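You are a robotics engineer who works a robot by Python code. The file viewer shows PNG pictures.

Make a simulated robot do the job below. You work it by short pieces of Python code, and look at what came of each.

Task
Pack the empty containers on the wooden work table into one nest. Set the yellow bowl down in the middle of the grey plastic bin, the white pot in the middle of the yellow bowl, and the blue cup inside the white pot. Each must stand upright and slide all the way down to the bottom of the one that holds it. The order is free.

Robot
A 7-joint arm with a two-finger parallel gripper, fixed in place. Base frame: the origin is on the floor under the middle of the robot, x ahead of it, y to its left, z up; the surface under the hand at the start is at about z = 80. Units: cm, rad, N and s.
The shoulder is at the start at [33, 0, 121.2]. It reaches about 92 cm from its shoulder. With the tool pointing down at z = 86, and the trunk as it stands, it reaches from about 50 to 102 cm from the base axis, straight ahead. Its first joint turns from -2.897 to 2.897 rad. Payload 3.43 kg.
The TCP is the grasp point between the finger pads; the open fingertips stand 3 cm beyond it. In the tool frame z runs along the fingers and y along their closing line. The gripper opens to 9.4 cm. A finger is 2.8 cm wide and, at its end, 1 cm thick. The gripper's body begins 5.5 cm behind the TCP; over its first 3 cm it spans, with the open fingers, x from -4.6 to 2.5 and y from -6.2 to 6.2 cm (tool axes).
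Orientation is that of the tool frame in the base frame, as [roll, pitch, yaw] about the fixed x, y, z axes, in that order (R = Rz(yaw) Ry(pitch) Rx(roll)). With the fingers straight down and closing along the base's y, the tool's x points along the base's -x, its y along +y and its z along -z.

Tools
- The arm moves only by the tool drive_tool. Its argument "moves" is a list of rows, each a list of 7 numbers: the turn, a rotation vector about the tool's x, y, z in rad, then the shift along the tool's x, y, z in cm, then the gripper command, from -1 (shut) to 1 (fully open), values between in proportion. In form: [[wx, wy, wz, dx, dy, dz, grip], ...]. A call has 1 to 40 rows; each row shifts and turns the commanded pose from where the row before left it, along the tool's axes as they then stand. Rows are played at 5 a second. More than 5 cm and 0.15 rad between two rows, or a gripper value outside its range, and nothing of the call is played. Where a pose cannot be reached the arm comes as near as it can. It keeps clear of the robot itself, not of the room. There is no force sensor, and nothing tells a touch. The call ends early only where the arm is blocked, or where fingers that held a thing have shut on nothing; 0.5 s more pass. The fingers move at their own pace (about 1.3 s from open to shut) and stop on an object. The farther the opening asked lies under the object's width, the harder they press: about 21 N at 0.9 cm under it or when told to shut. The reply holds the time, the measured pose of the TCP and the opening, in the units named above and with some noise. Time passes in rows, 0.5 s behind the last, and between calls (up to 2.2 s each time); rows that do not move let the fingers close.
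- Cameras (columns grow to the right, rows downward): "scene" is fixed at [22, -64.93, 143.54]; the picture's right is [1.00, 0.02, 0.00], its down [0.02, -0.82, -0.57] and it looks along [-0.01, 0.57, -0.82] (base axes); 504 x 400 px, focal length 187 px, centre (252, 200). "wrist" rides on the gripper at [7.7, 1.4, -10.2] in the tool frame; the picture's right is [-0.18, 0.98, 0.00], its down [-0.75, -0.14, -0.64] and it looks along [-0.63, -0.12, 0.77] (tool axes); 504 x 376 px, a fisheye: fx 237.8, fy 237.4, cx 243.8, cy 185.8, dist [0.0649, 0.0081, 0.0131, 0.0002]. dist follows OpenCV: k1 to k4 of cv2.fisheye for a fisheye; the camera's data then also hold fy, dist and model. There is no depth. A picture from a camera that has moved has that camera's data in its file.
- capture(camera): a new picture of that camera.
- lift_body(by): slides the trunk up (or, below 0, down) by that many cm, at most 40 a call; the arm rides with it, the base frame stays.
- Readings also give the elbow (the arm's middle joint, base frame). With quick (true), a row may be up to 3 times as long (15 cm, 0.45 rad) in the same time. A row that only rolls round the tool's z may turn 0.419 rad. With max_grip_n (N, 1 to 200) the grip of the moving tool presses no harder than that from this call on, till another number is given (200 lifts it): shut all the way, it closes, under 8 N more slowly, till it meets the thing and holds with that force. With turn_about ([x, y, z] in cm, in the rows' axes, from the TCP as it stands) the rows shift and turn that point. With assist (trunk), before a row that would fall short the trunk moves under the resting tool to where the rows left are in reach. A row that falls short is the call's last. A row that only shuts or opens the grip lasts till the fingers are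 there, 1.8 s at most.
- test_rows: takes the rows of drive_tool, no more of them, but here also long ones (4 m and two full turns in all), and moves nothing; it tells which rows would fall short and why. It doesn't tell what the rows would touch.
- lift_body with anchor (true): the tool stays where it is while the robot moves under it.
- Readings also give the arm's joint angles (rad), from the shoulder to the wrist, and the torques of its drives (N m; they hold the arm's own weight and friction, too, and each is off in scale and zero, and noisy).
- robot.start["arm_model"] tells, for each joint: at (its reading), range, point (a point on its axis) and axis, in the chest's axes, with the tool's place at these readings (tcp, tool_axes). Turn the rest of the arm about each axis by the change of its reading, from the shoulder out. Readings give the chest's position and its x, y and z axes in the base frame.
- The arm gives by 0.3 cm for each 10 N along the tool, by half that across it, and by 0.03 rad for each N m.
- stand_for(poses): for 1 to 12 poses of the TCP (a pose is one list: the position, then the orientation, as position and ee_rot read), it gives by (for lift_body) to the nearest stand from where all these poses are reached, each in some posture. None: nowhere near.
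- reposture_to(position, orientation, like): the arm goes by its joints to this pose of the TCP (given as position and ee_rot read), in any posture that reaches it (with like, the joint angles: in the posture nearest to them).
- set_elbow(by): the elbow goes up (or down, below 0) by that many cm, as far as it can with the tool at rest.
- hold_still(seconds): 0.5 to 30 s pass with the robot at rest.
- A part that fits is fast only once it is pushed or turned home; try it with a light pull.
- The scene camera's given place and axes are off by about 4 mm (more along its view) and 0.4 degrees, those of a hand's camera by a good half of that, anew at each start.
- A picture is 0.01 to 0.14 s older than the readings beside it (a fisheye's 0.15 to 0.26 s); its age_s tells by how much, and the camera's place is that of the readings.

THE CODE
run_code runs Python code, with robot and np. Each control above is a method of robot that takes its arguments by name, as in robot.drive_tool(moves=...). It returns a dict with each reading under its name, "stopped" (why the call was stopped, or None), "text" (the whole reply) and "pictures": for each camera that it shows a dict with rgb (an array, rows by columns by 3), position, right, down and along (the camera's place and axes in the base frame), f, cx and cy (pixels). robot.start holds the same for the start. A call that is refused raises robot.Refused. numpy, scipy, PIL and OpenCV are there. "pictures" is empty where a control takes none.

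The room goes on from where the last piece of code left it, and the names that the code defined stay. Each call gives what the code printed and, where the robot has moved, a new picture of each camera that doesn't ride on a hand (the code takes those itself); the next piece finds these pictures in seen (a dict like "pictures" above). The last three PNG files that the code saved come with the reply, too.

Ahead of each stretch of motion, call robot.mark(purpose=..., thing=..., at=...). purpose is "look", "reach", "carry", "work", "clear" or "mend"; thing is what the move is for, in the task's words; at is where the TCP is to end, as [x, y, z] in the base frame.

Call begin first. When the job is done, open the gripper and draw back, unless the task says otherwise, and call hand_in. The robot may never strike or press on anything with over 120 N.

Request:
begin()

```text
The code runs in /workdir/runs/start0.
time_s: 0.0
position: [16.71, -51.88, 122.23]
ee_rot: [3.141, 0.0, 3.141]
finger_gap: 9.42
joint angles: [1.15, 1.868, 1.279, 1.623, 1.248, 1.833, 0.283]
joint torques: [1.4, 21.01, -8.6, -3.51, 1.15, -0.32, -0.06]
elbow: [44.11, -33.72, 133.05]
trunk travel left (down, up): [-40.7, 20.3]
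chest position: [32.94, -0.06, 121.1]
chest axes: [[1.0, -0.0002, -0.0001], [0.0002, 1.0, 0.0001], [0.0001, -0.0001, 1.0]]
at 0 s; pictures: scene
```

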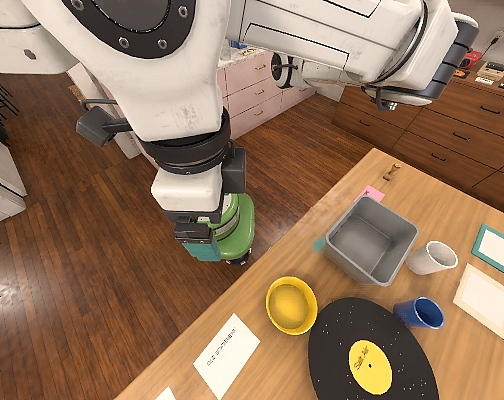

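```python
from PIL import Image
import cv2
print(robot.start.keys())
print(robot.start['text'])
print(robot.start['arm_model'])
sc=robot.capture(camera='scene')['pictures']['scene']
wr=robot.capture(camera='wrist')['pictures']['wrist']
for p in (sc,wr): print({k:v for k,v in p.items() if k!='rgb'})
Image.fromarray(sc['rgb']).crop((240,160,504,400)).resize((1320,1200),Image.LANCZOS).save('a.png')
Image.fromarray(wr['rgb']).resize((1008,752),Image.LANCZOS).save('b.png')
```

```text
dict_keys(['stopped', 'text', 'time_s', 'position', 'ee_rot', 'finger_gap', 'joint angles', 'joint torques', 'elbow', 'trunk travel left (down, up)', 'chest position', 'chest axes', 'pictures', 'arm_model'])
time_s: 0.0
position: [16.71, -51.88, 122.23]
ee_rot: [3.141, 0.0, 3.141]
finger_gap: 9.42
joint angles: [1.15, 1.868, 1.279, 1.623, 1.248, 1.833, 0.283]
joint torques: [1.4, 21.01, -8.6, -3.51, 1.15, -0.32, -0.06]
elbow: [44.11, -33.72, 133.05]
trunk travel left (down, up): [-40.7, 20.3]
chest position: [32.94, -0.06, 121.1]
chest axes: [[1.0, -0.0002, -0.0001], [0.0002, 1.0, 0.0001], [0.0001, -0.0001, 1.0]]
{'at': [1.14965, 1.86768, 1.27968, 1.62281, 1.24774, 1.83225, 0.28327], 'range': [[-2.86234, 2.86234], [-1.15192, 2.16421], [-2.56563, 2.56563], [0.03491, 2.56563], [-2.86234, 2.86234], [-2.00713, 2.00713], [-3.00197, 3.00197]], 'point': [[-0.01, 0.02, 10.02], [-0.01, 0.01, 0.02], [4.34, -9.7, 3.28], [11.08, -33.54, 11.91], [2.61, -39.71, 15.79], [-16.35, -51.94, 21.58], [-16.35, -51.94, 14.58]], 'axis': [[0.0001, -0.0001, -1.0], [-0.9126, -0.4089, 0.0], [0.3909, -0.8726, 0.2927], [-0.1472, -0.3733, -0.916], [-0.9276, -0.2692, 0.2588], [0.2787, -0.9604, -0.0001], [-0.0004, -0.0001, -1.0]], 'slides': [False, False, False, False, False, False, False], 'tcp': [-16.35, -51.94, 1.08], 'tool_axes':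 [[-1.0, 0.0008, 0.0004], [0.0008, 1.0, -0.0001], [-0.0004, -0.0001, -1.0]]}
{'position': array([ 22.  , -64.93, 143.54]), 'right': array([0.9997, 0.0248, 0.    ]), 'down': array([ 0.0204, -0.8206, -0.5712]), 'along': array([-0.0142,  0.571 , -0.8208]), 'f': 186.6, 'cx': 252.0, 'cy': 200.0, 'age_s': 0.038}
{'position': array([  9.19, -50.49, 132.38]), 'right': array([ 1.868e-01,  9.824e-01, -4.000e-04]), 'down': array([ 0.7536, -0.143 ,  0.6415]), 'along': array([ 0.6302, -0.1202, -0.7671]), 'f': 237.8, 'cx': 243.8, 'cy': 185.8, 'fy': 237.4, 'dist': array([0.0649, 0.0081, 0.0131, 0.0002]), 'model': 'fisheye', 'age_s': 0.187}
at 0 s; pictures: a.png, b.png
```

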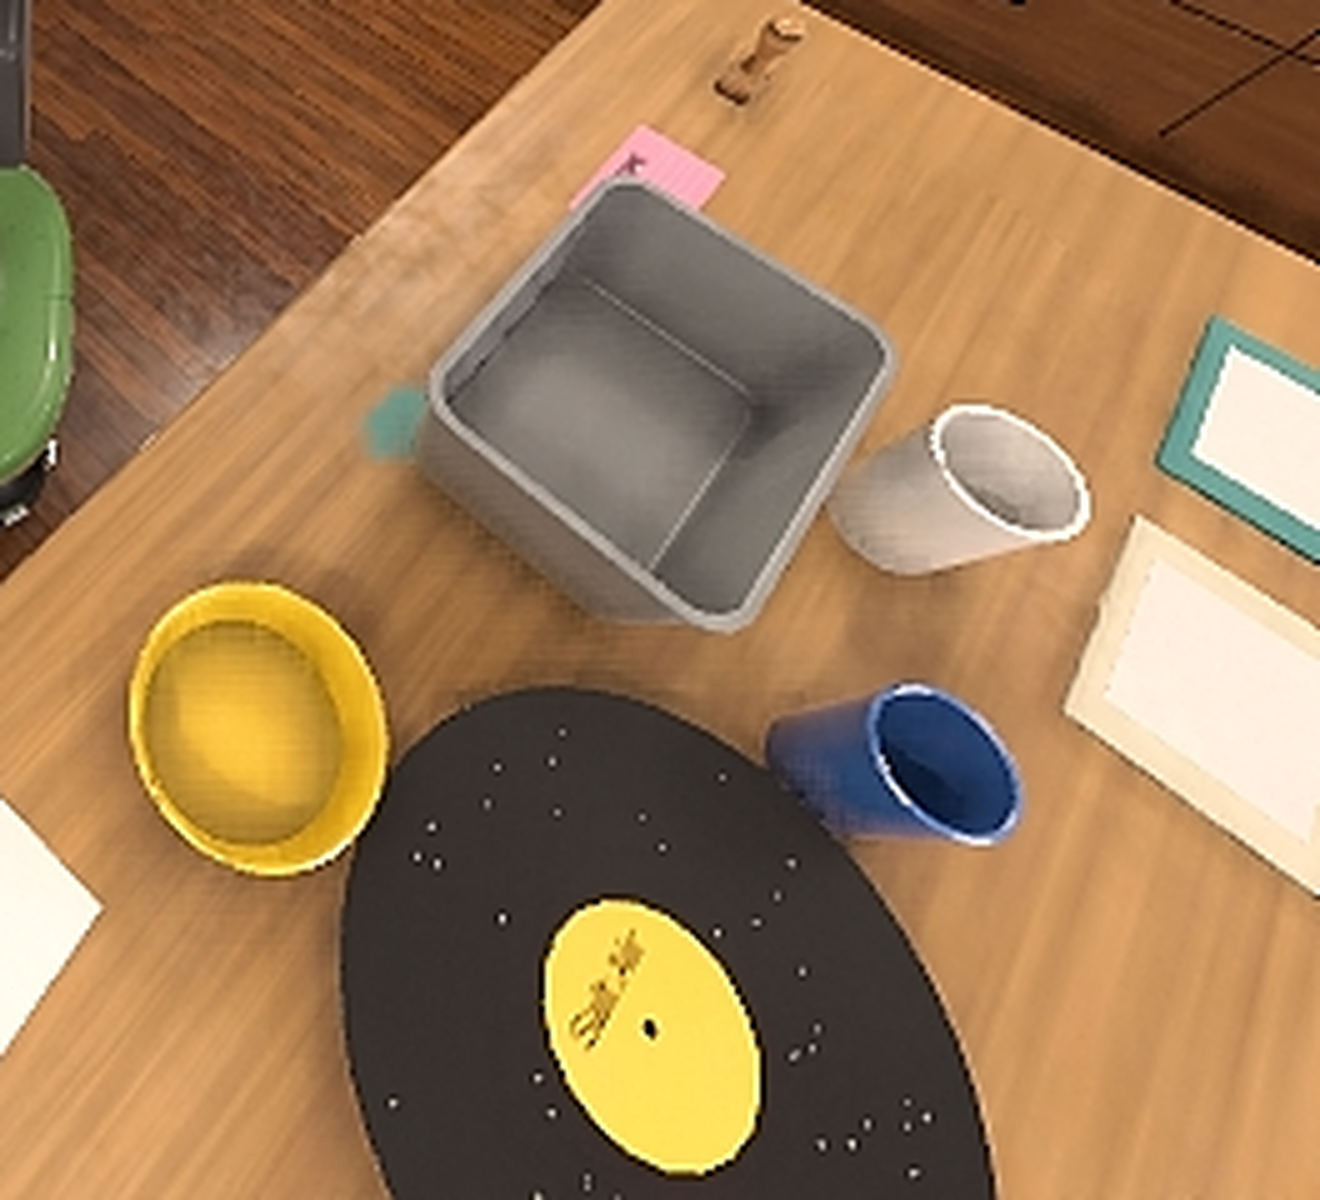

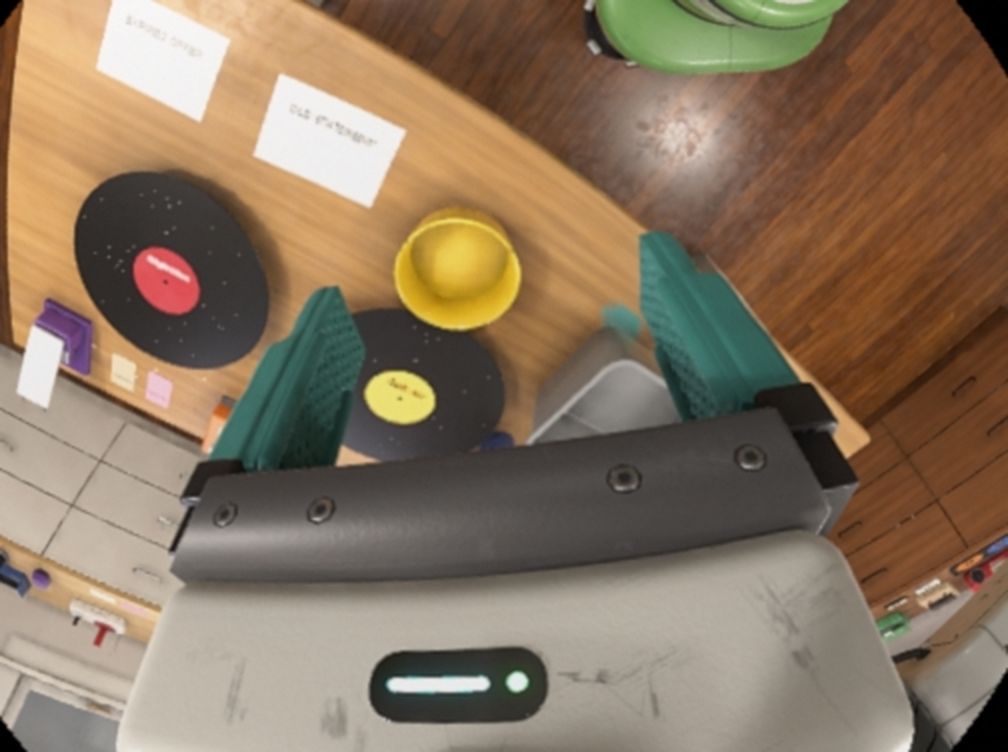

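```python
from scipy.spatial.transform import Rotation as Rot
from scipy.optimize import least_squares
def avgcap(cam,n=8):
    ps=[robot.capture(camera=cam)['pictures'][cam] for i in range(n)]
    p=dict(ps[-1]); p['rgb']=np.clip(np.mean([q['rgb'].astype(float) for q in ps],0)+.5,0,255).astype(np.uint8)
    for k in('position','right','down','along'): p[k]=np.mean([q[k] for q in ps],0)
    return p
def M(p): return np.array([p['right'],p['down'],p['along']]).T
def ray(p,uv):
    uv=np.atleast_2d(np.array(uv,float))
    if p.get('model')=='fisheye':
        x=(uv[:,0]-p['cx'])/p['f']; y=(uv[:,1]-p['cy'])/p['fy']
        rd=np.hypot(x,y); k=p['dist']; t=rd.copy()
        for i in range(15):
            t-= (t*(1+k[0]*t**2+k[1]*t**4+k[2]*t**6+k[3]*t**8)-rd)/(1+3*k[0]*t**2+5*k[1]*t**4+7*k[2]*t**6+9*k[3]*t**8)
        d=np.c_[np.sin(t)*x/rd,np.sin(t)*y/rd,np.cos(t)]
    else:
        d=np.c_[(uv[:,0]-p['cx'])/p['f'],(uv[:,1]-p['cy'])/p['f'],np.ones(len(uv))]
    d=d@M(p).T
    return d/np.linalg.norm(d,axis=1)[:,None]
def proj(p,X):
    c=(np.atleast_2d(X)-p['position'])@M(p)
    if p.get('model')=='fisheye':
        r=np.hypot(c[:,0],c[:,1]); t=np.arctan2(r,c[:,2]);k=p['dist']
        td=t*(1+k[0]*t**2+k[1]*t**4+k[2]*t**6+k[3]*t**8)
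        return np.c_[p['cx']+p['f']*td*c[:,0]/r,p['cy']+p['fy']*td*c[:,1]/r]
    return np.c_[p['cx']+p['f']*c[:,0]/c[:,2],p['cy']+p['f']*c[:,1]/c[:,2]]
def onz(p,uv,z):
    d=ray(p,uv); return p['position']+d*((z-p['position'][2])/d[:,2])[:,None]
def tri(*obs):
    A=np.zeros((3,3));b=np.zeros(3)
    for p,uv in obs:
        d=ray(p,uv)[0];P=np.eye(3)-np.outer(d,d);A+=P;b+=P@p['position']
    X=np.linalg.solve(A,b)
    return X,[np.round(proj(p,X)[0]-uv,1) for p,uv in obs]
from PIL import ImageDraw
def zoom(p,box,s,name,curves=(),grid=10):
    # pixel coordinates are continuous, pixel centre = index+0.5
    im=Image.fromarray(p['rgb']).crop(box).resize(((box[2]-box[0])*s,(box[3]-box[1])*s),Image.BICUBIC)
    d=ImageDraw.Draw(im)
    if grid:
        for u in range((box[0]//grid+1)*grid,box[2],grid):
            d.text(((u-box[0])*s,0),str(u),fill=(255,255,255))
            for v in range((box[1]//grid+1)*grid,box[3],grid):
                x,y=(u-box[0])*s,(v-box[1])*s
                d.ellipse((x-1,y-1,x+1,y+1),fill=(255,0,0))
        for v in range((box[1]//grid+1)*grid,box[3],grid): d.text((0,(v-box[1])*s),str(v),fill=(255,255,255))
    for c in curves:
        uv=(proj(p,c)-box[:2])*s
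        for x,y in uv: d.ellipse((x-1.3,y-1.3,x+1.3,y+1.3),fill=(0,255,0))
    im.save(name)
sc0=avgcap('scene');wr0=avgcap('wrist')
zoom(sc0,(180,265,400,400),6,'a.png')
zoom(wr0,(110,20,350,240),5,'b.png')
zoom(sc0,(305,180,475,340),7,'c.png')
```

```text
at 0 s; pictures: a.png, b.png, c.png
```

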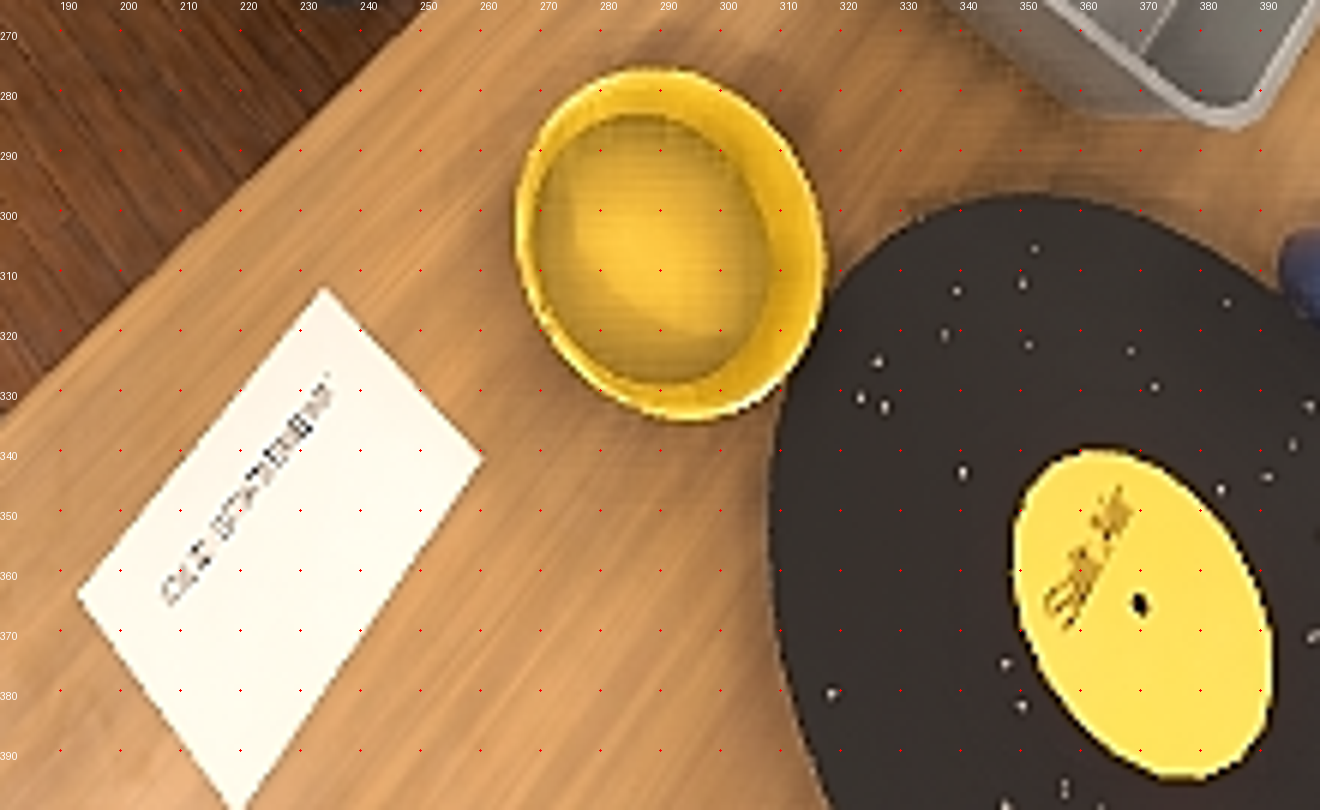

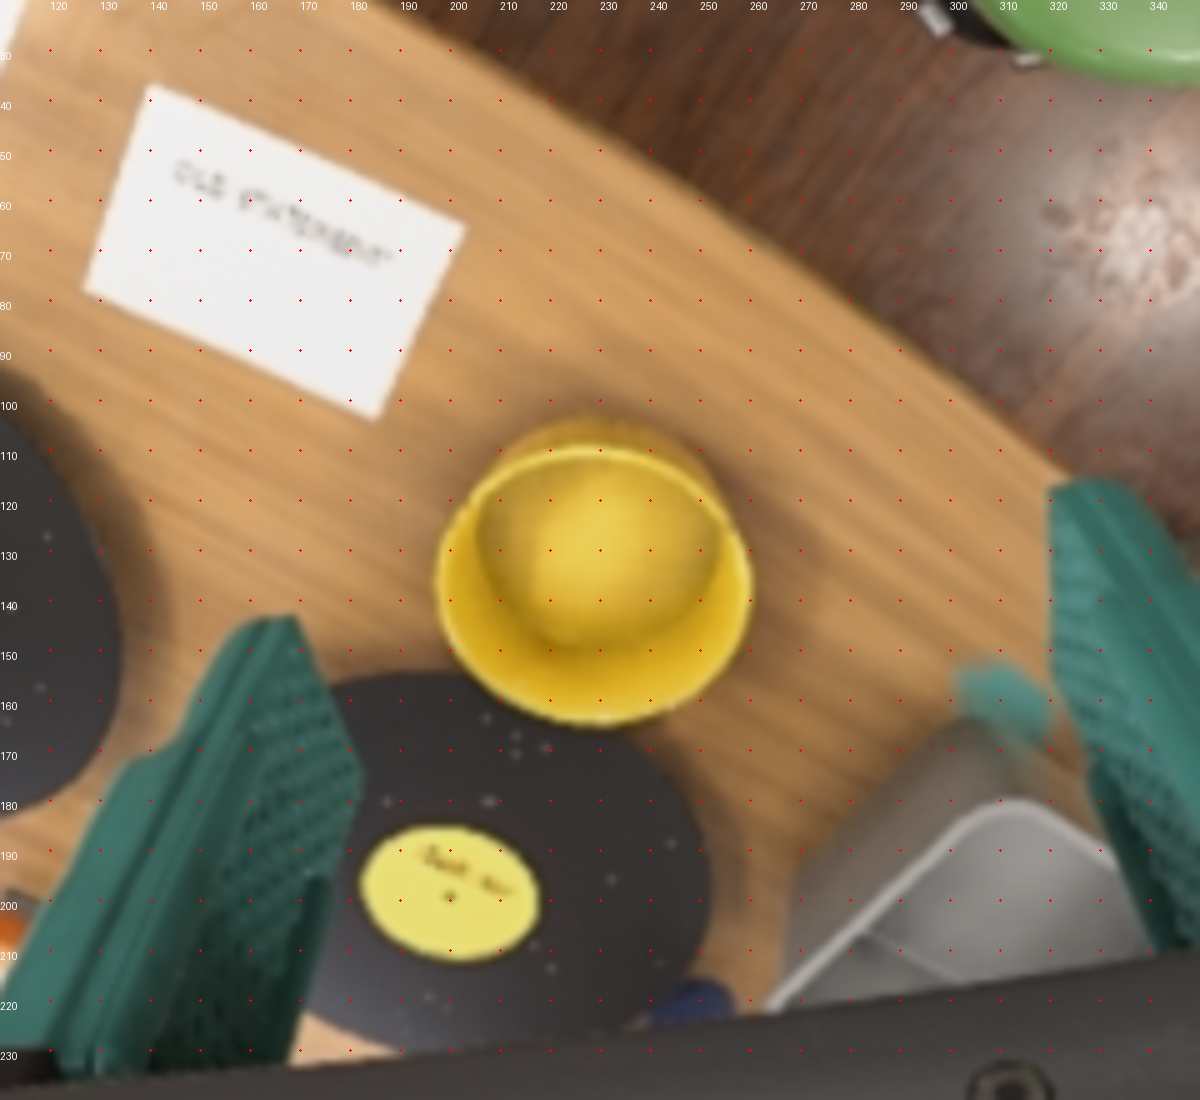

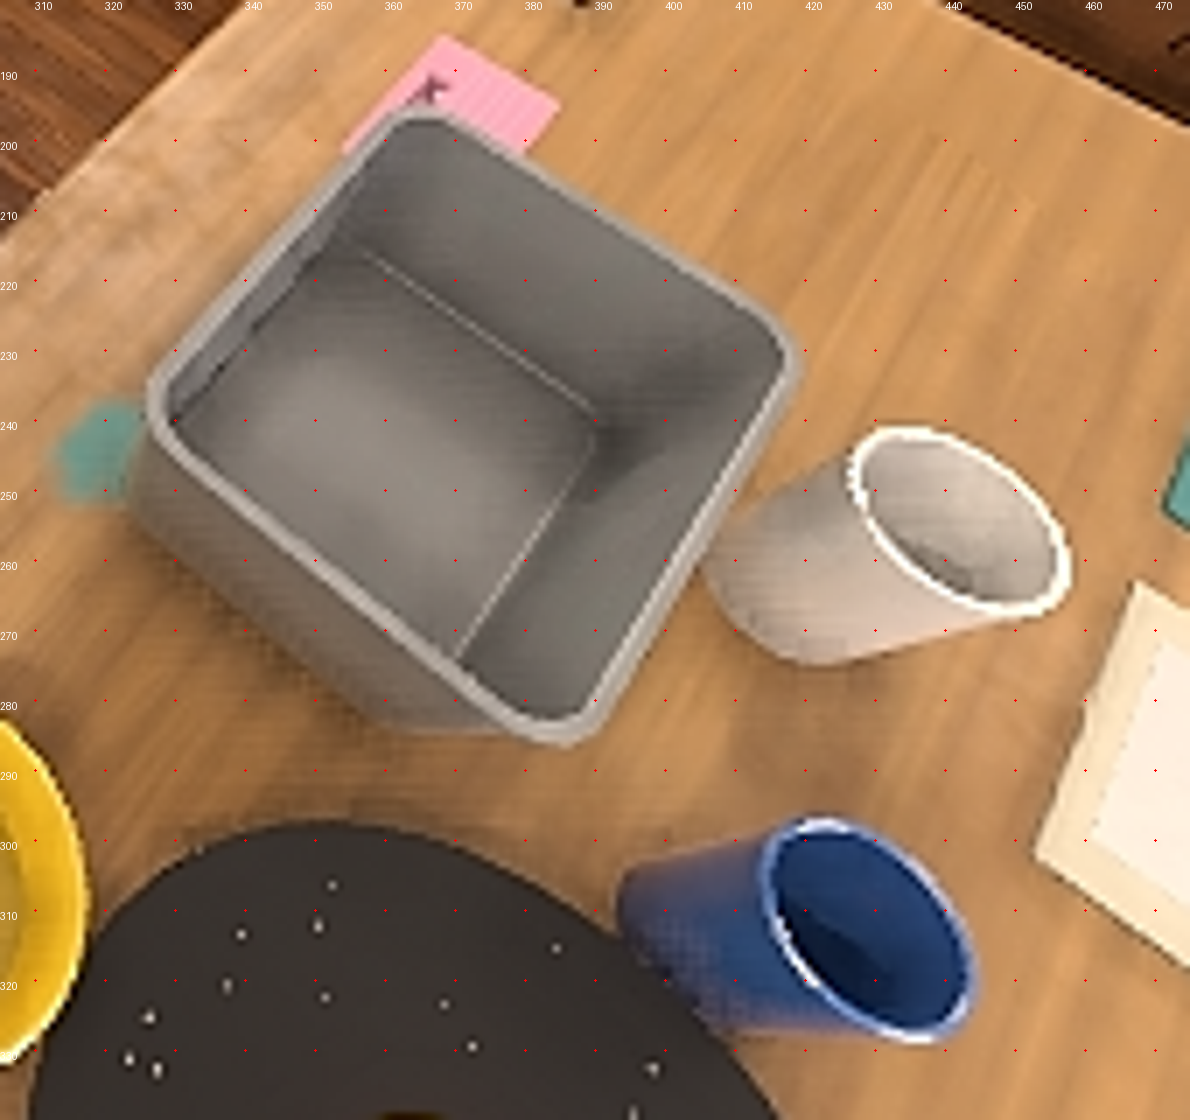

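```python
A=lambda x,y:np.array([180+x/6,265+y/6])
B=lambda x,y:np.array([110+x/5,20+y/5])
C=lambda x,y:np.array([305+x/7,180+y/7])
for n,a,b in [('p1',A(324,286),B(467,227)),('p2',A(486,460),B(377,421)),('p3',A(76,595),B(149,83)),('hole',A(1140,604),B(450,896)),
 ('d1',A(1227,302),B(672,843)),('d2',A(1155,386),B(611,880)),('d3',A(963,471),B(489,801)),('d4',A(831,693),B(387,801)),('d5',A(878,361),B(546,747))]:
    print(n,tri((sc0,a),(wr0,b)))
def circ(x,y,z,r,n=72):
    t=np.linspace(0,2*np.pi,n,endpoint=False);return np.c_[x+r*np.cos(t),y+r*np.sin(t),np.full(n,z)]
def fitcirc(obs,x0,z=None):
    def f(v):
        zz=v[2] if z is None else z
        return np.concatenate([np.hypot(*(onz(p,uv,zz)[:,:2]-v[:2]).T)-v[3] for p,uv in obs]+[[0 if z is None else v[2]-z]])
    s=least_squares(f,x0);return np.round(s.x,2),np.round(np.std(s.fun),3)
bs=[A(*q) for q in [(655,66),(740,92),(795,158),(827,260),(800,365),(750,407),(690,422),(600,394),(540,320),(514,220),(535,130),(590,80)]]
bw=[B(*q) for q in [(590,443),(680,465),(735,520),(754,590),(730,660),(670,712),(595,728),(510,705),(455,650),(435,580),(460,510),(520,460)]]
print(fitcirc([(sc0,bs),(wr0,bw)],[33,-58,86,7]))
pot=[C(*q) for q in [(905,425),(970,445),(1030,490),(1072,565),(1055,607),(1015,618),(950,603),(890,560),(847,480),(862,442)]]
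cup=[C(*q) for q in [(822,816),(890,840),(945,895),(977,975),(960,1023),(915,1043),(850,1020),(790,962),(759,875),(778,832)]]
for z in (86,88,90,92,94):
    print(z,fitcirc([(sc0,pot)],[70,-40,90,4],z),fitcirc([(sc0,cup)],[70,-60,90,4],z), onz(sc0,[C(135,408),C(415,88),C(815,345),C(565,765)],z).round(1).tolist())
potb=[C(*q) for q in [(705,560),(725,610),(770,650),(820,666)]]
print(onz(sc0,potb,80))
print(onz(sc0,[C(617,905),C(630,875)],80))
```

```text
p1 (array([ 17.09734156, -60.78940595,  81.93972567]), [array([ 1.1, -1.1]), array([-1.7, -1. ])])
p2 (array([ 24.72661748, -67.1798406 ,  81.43873519]), [array([ 1. , -1.2]), array([-1.5, -0.8])])
p3 (array([  7.71302363, -72.07690662,  81.71083175]), [array([ 1.8, -1.4]), array([-1.9, -1.2])])
hole (array([ 50.30033448, -70.91273505,  85.00726283]), [array([ 0.7, -1.4]), array([-1.2, -0.6])])
d1 (array([ 69.18240477, -60.44736669,  63.00266582]), [array([-2.7,  3.5]), array([3.1, 2.7])])
d2 (array([ 57.19992782, -63.64671886,  77.70125189]), [array([ 0.6, -1.2]), array([-1.1, -0.6])])
d3 (array([ 44.39535488, -66.91929158,  84.85039068]), [array([ 0.7, -1.3]), array([-1.2, -0.7])])
d4 (array([ 36.91297204, -70.77775853,  92.20396325]), [array([  4.9, -14. ]), array([-11.2,  -3.5])])
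d5 (array([ 41.62992664, -63.17447596,  84.8505635 ]), [array([ 0.7, -1.2]), array([-1.3, -0.7])])
(array([ 32.6 , -58.58,  87.17,   6.92]), np.float64(0.275))
86 (array([ 80.78, -44.04,  86.  ,   4.34]), np.float64(0.047)) (array([ 68.71, -59.9 ,  86.  ,   3.66]), np.float64(0.058)) [[45.1, -39.6, 86.0], [64.3, -20.3, 86.0], [78.7, -35.6, 86.0], [59.4, -54.6, 86.0]]
88 (array([ 78.73, -44.77,  88.  ,   4.19]), np.float64(0.045)) (array([ 67.09, -60.07,  88.  ,   3.54]), np.float64(0.056)) [[44.3, -40.5, 88.0], [62.8, -21.9, 88.0], [76.7, -36.6, 88.0], [58.1, -55.0, 88.0]]
90 (array([ 76.69, -45.49,  90.  ,   4.04]), np.float64(0.044)) (array([ 65.46, -60.25,  90.  ,   3.41]), np.float64(0.054)) [[43.5, -41.4, 90.0], [61.4, -23.4, 90.0], [74.7, -37.6, 90.0], [56.8, -55.3, 90.0]]
92 (array([ 74.65, -46.22,  92.  ,   3.89]), np.float64(0.042)) (array([ 63.84, -60.42,  92.  ,   3.28]), np.float64(0.052)) [[42.7, -42.3, 92.0], [59.9, -25.0, 92.0], [72.8, -38.6, 92.0], [55.5, -55.7, 92.0]]
94 (array([ 72.6 , -46.94,  94.  ,   3.74]), np.float64(0.04)) (array([ 62.22, -60.6 ,  94.  ,   3.15]), np.float64(0.05)) [[41.9, -43.2, 94.0], [58.4, -26.5, 94.0], [70.8, -39.6, 94.0], [54.2, -56.0, 94.0]]
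[[ 73.61028694 -44.20868335  80.        ]
 [ 73.50678033 -46.57131784  80.        ]
 [ 74.7781694  -48.35664303  80.        ]
 [ 76.75578513 -49.01739308  80.        ]]
[[ 63.46304126 -58.92656736  80.        ]
 [ 64.46668441 -57.79544672  80.        ]]
at 0 s; pictures: none, as the robot has not moved
```

```python
from scipy.spatial.transform import Slerp
from scipy.interpolate import PchipInterpolator
R0=np.diag([-1.,1,-1])
def Rd(yaw,tilt=0):
    # yaw (deg) about base z from the start pose; tilt (deg): fingertips lean toward -y_tool for tilt>0
    return Rot.from_euler('z',yaw,degrees=True).as_matrix()@R0@Rot.from_euler('x',tilt,degrees=True).as_matrix()
def eul(R): return Rot.from_matrix(R).as_euler('xyz').tolist()
def g_of(w): return float(np.clip(w/9.4*2-1,-1,1))
cur=dict(p=np.array(robot.start['position'],float),R=Rot.from_euler('xyz',robot.start['ee_rot']).as_matrix(),g=1.)
def plan(pts,R=None,g=None,v=3.5,w=0.11,blend=4.,rs=(0,1),gs=(0,1),vend=None,start=None):
    st=start or cur
    P=np.array([st['p']]+[np.array(q,float) for q in pts])
    # round the corners
    path=[P[0]]
    for i in range(1,len(P)-1):
        a,b=P[i-1]-P[i],P[i+1]-P[i];la,lb=np.linalg.norm(a),np.linalg.norm(b)
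        da,db=min(blend,la*.5),min(blend,lb*.5)
        for t in np.linspace(0,1,12): path.append((1-t)**2*(P[i]+a/la*da)+2*t*(1-t)*P[i]+t*t*(P[i]+b/lb*db))
    path.append(P[-1]);path=np.array(path)
    s=np.r_[0,np.cumsum(np.linalg.norm(np.diff(path,axis=0),axis=1)+1e-9)];L=s[-1]
    R=st['R'] if R is None else R; g=st['g'] if g is None else g
    rv=Rot.from_matrix(st['R'].T@R).as_rotvec()
    for n in range(2,41):
        k=np.arange(n)+.5
        sp=np.minimum(1,np.minimum(k/2.0,(n-k)/2.5)); u=np.cumsum(sp)/sp.sum()
        f=np.clip((u-rs[0])/(rs[1]-rs[0]),0,1)
        if np.diff(np.r_[0,u]).max()*L<=v and np.diff(np.r_[0,f]).max()*np.linalg.norm(rv)<=w: break
    rows=[];pp,RR=st['p'],st['R']
    for ui,fi in zip(u,f):
        q=np.array([np.interp(ui*L,s,path[:,j]) for j in range(3)]);Rn=st['R']@Rot.from_rotvec(rv*fi).as_matrix()
        gi=st['g']+(g-st['g'])*np.clip((ui-gs[0])/(gs[1]-gs[0]),0,1)
        rows.append([*Rot.from_matrix(RR.T@Rn).as_rotvec(),*(RR.T@(q-pp)),float(np.clip(gi,-1,1))]);pp,RR=q,Rn
    return [[float(x) for x in r] for r in rows],dict(p=pp,R=RR,g=g)
def run(rows,end,**kw):
    global cur,last
    last=robot.drive_tool(moves=rows,**kw);cur=dict(end)
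    Rm=Rot.from_euler('xyz',last['ee_rot']).as_matrix()
    print(last['text']);print('err',np.round(np.array(last['position'])-cur['p'],2),np.round(Rot.from_matrix(Rm@cur['R'].T).as_rotvec(),3),'stopped',last['stopped'])
    return last
print(robot.stand_for(poses=[[37.5,-53.7,87]+eul(Rd(-45,8)),[62.5,-35.5,87]+eul(Rd(-45,8)),[62.5,-35.5,103]+eul(Rd(-45,8)),[76.7,-45.5,88]+eul(Rd(-45)),[64,-60,92]+eul(Rd(-45)),[57.7,-40.4,108]+eul(Rd(-45)),[57.7,-40.4,89]+eul(Rd(-45))]))
r1,e1=plan([[37.5,-53.7,104]],Rd(-45,8),g_of(3.5))
r2,e2=plan([[37.5,-53.7,87]],start=e1)
r3,e3=plan([[37.5,-53.7,103],[62.5,-35.5,103],[62.5,-35.5,87]],start=e2,v=4.5)
print(len(r1),len(r2),len(r3))
print(robot.test_rows(moves=r1+r2+r3))
```

```text
{'stopped': None, 'text': 'by: -10.0', 'by': -10.0, 'pictures': {}}
11 8 16
{'stopped': None, 'text': 'every row is in reach', 'every row is in reach': '', 'pictures': {}}
at 0 s; pictures: scene
```

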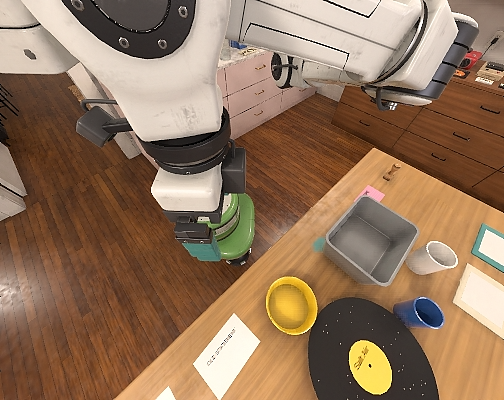

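```python
for n,p in [('pot',[76.7,-45.5,88]),('cup',[64,-60,91]),('bin',[57.7,-40.4,89]),('binhi',[57.7,-40.4,108])]:
    print(n,[(y,robot.stand_for(poses=[p+eul(Rd(y))])['by']) for y in (-135,-90,-45,0,45)])
print(onz(sc0,[[374,148],[114,399],[504,213]],80.5))
bb=[A(*q) for q in [(640,114),(710,140),(755,205),(769,275),(745,350),(675,385),(600,358),(550,300),(533,225),(565,145)]]
for z in (80.5,81.5): print(fitcirc([(sc0,bb)],[33,-58,81,6],z))
for z in (85,86,87): print(fitcirc([(sc0,bs)],[33,-58,81,6],z),fitcirc([(wr0,bw)],[33,-58,81,6],z))
bbw=[B(*q) for q in [(477,530),(490,590),(530,635),(595,655),(665,630),(715,575),(724,535)]]
for z in (80.5,81.5): print(fitcirc([(wr0,bbw)],[33,-58,81,6],z))
```

```text
pot [(-135, -10.0), (-90, -10.0), (-45, -10.0), (0, -10.0), (45, -10.0)]
cup [(-135, -10.0), (-90, -10.0), (-45, -10.0), (0, -10.0), (45, -10.0)]
bin [(-135, 0.0), (-90, 0.0), (-45, 0.0), (0, 0.0), (45, 0.0)]
binhi [(-135, 0.0), (-90, 0.0), (-45, 0.0), (0, 0.0), (45, 0.0)]
[[ 82.38173646  12.80883917  80.5       ]
 [-10.26034827 -79.14623277  80.5       ]
 [119.95939765 -24.83768103  80.5       ]]
(array([ 32.64, -58.67,  80.5 ,   5.77]), np.float64(0.098))
(array([ 32.47, -58.77,  81.5 ,   5.68]), np.float64(0.097))
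(array([ 32.73, -58.63,  85.  ,   7.17]), np.float64(0.071)) (array([ 33.97, -58.66,  85.  ,   7.25]), np.float64(0.075))
(array([ 32.55, -58.74,  86.  ,   7.04]), np.float64(0.07)) (array([ 33.45, -58.48,  86.  ,   7.1 ]), np.float64(0.073))
(array([ 32.37, -58.85,  87.  ,   6.92]), np.float64(0.069)) (array([ 32.93, -58.31,  87.  ,   6.95]), np.float64(0.072))
(array([ 33.8 , -58.69,  80.5 ,   5.93]), np.float64(0.145))
(array([ 33.33, -58.53,  81.5 ,   5.82]), np.float64(0.143))
at 0 s; pictures: scene
```

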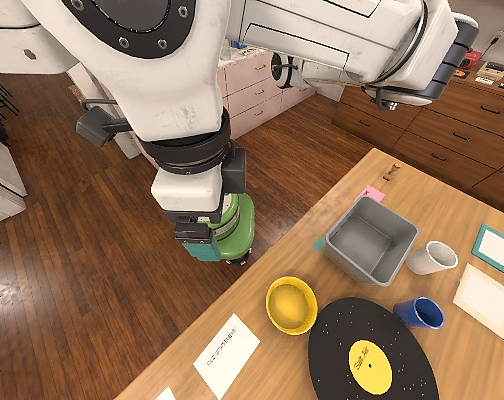

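```python
robot.mark(purpose='reach',thing='yellow bowl',at=[37.5,-53.7,103])
r=robot.lift_body(by=-11);print(r['text'])
cur=dict(p=np.array(r['position'],float),R=Rot.from_euler('xyz',r['ee_rot']).as_matrix(),g=1.)
wr1=avgcap('wrist',5);sc1=avgcap('scene',5)
r1,e1=plan([[37.5,-53.7,103]],Rd(-45,8),g_of(3.6))
t=robot.test_rows(moves=r1);print(t['text'])
if 'every row' in t['text']:
    run(r1,e1)
    robot.capture(camera='wrist')
    wr2=avgcap('wrist',5);sc2=avgcap('scene',5)
    zoom(wr2,(0,0,504,376),3,'a.png',grid=20)
    zoom(wr1,(0,0,504,376),3,'b.png',grid=20)
```

```text
time_s: 1.9
position: [16.72, -51.96, 111.29]
ee_rot: [3.141, 0.0, 3.141]
finger_gap: 9.42
joint angles: [1.15, 1.873, 1.281, 1.62, 1.244, 1.833, 0.286]
joint torques: [1.04, 20.36, -8.44, -3.13, 1.22, -0.43, -0.15]
elbow: [44.04, -33.74, 122.38]
trunk travel left (down, up): [-29.7, 31.3]
chest position: [32.83, 0.03, 110.05]
chest axes: [[1.0, 0.0, -0.0001], [0.0, 1.0, 0.0001], [0.0001, -0.0001, 1.0]]
every row is in reach
time_s: 4.3
position: [37.53, -53.81, 102.97]
ee_rot: [-3.002, -0.003, 2.352]
finger_gap: 3.76
joint angles: [0.661, 1.655, 1.285, 1.845, 1.429, 1.682, 1.396]
joint torques: [0.95, 20.72, -9.11, -2.43, 1.18, -0.41, -0.11]
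elbow: [60.09, -25.44, 114.55]
joints allow a turn about the tool's z of: [1.571, -4.538]
trunk travel left (down, up): [-29.7, 31.3]
chest position: [32.94, -0.01, 110.24]
chest axes: [[1.0, 0.0, -0.0001], [0.0, 1.0, 0.0001], [0.0001, -0.0001, 1.0]]
err [ 0.03 -0.11 -0.03] [ 0.002  0.002 -0.004] stopped None
at 4 s; pictures: scene, a.png, b.png
```

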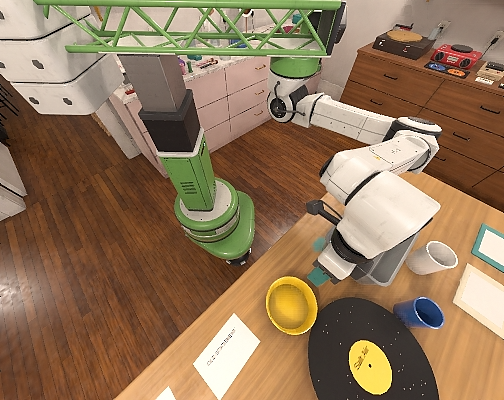

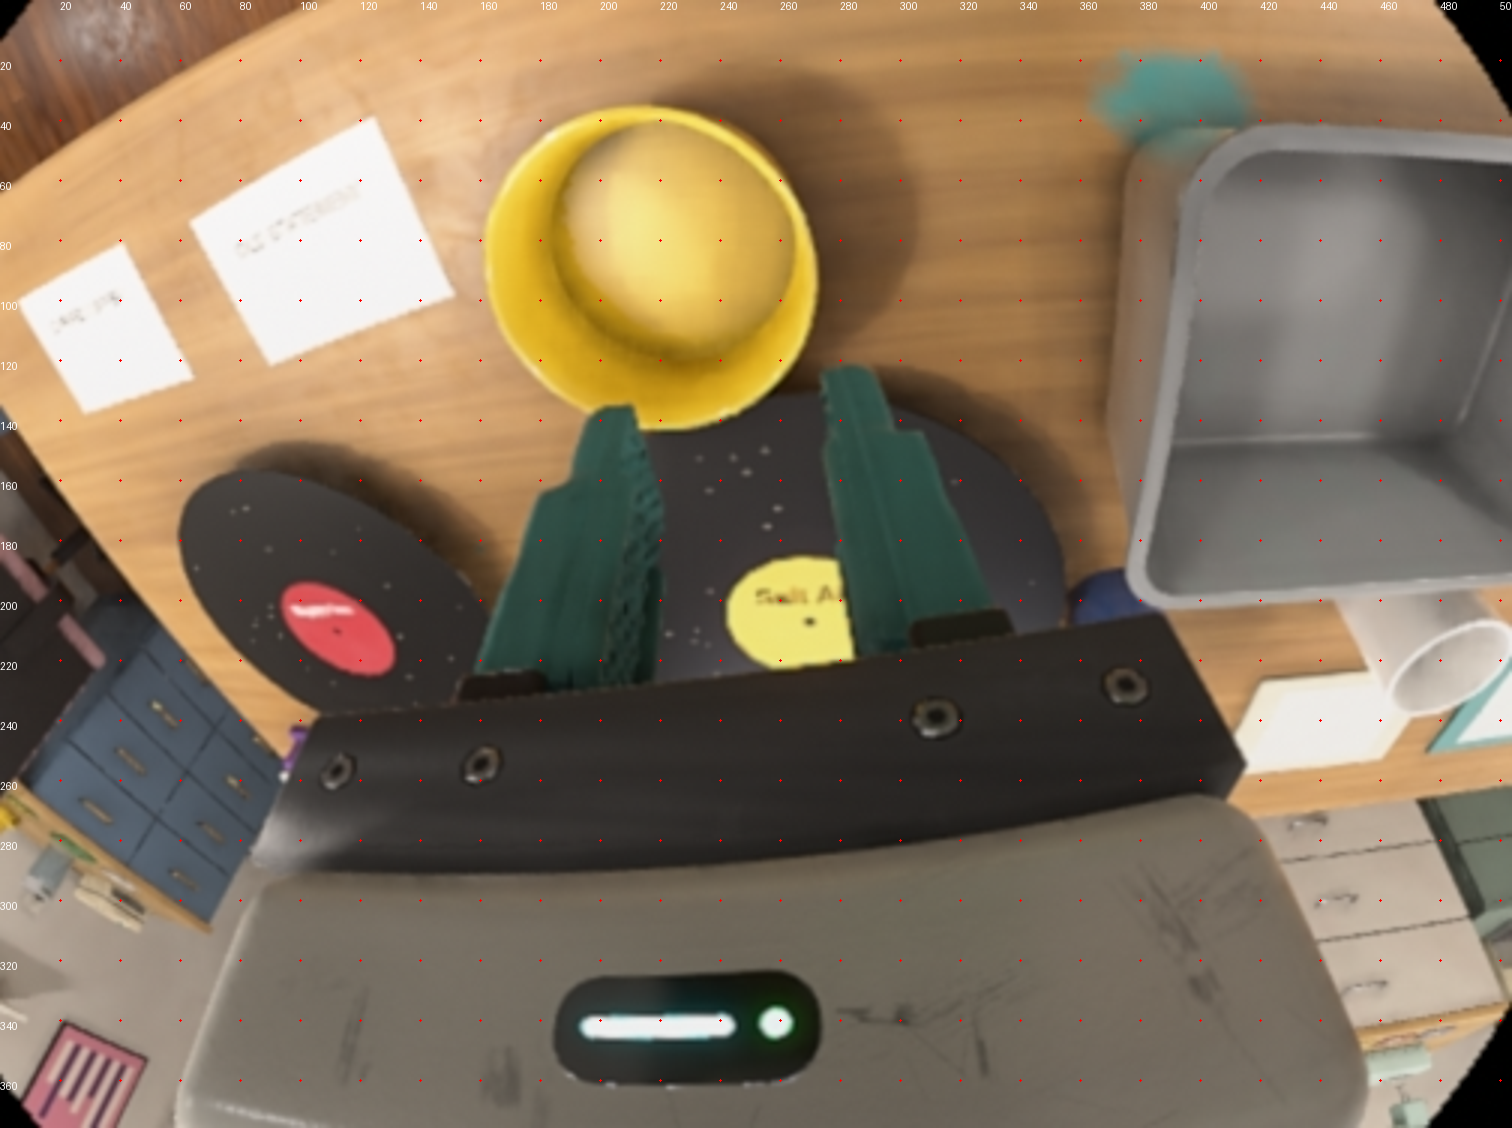

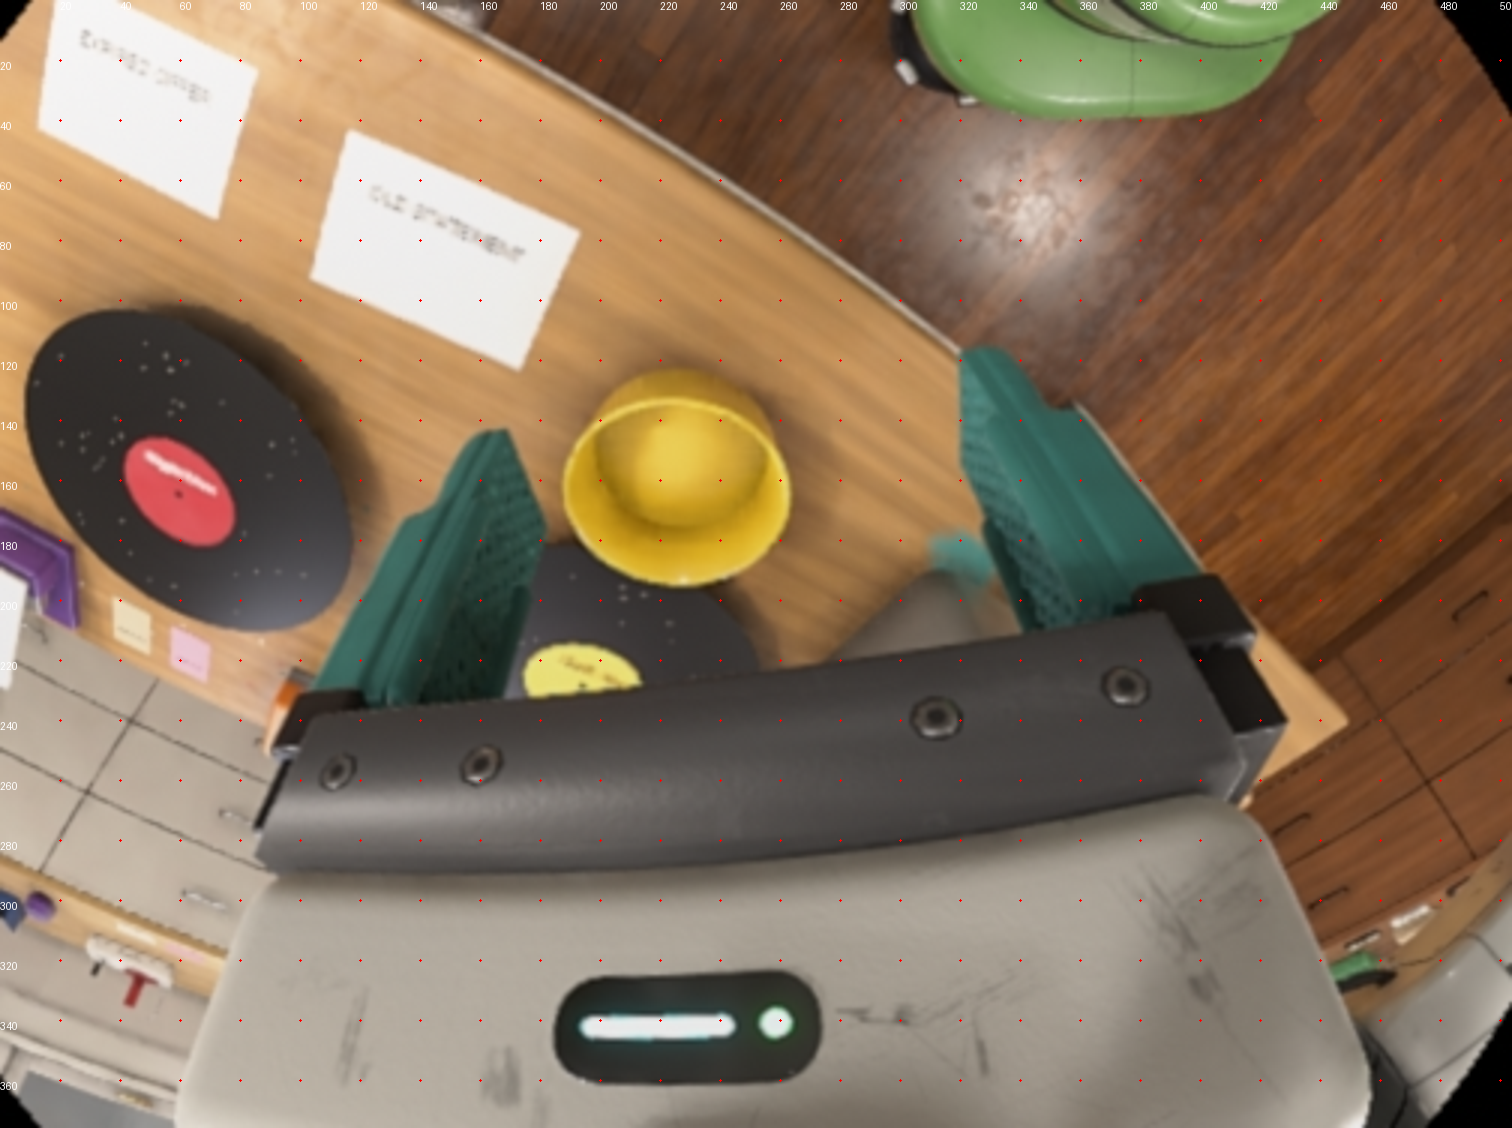

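```python
zoom(wr2,(344,20,504,250),6,'a.png')
zoom(wr2,(50,20,290,220),6,'b.png')
zoom(wr1,(90,30,290,240),6,'c.png')
```

```text
at 4 s; pictures: a.png, b.png, c.png
```

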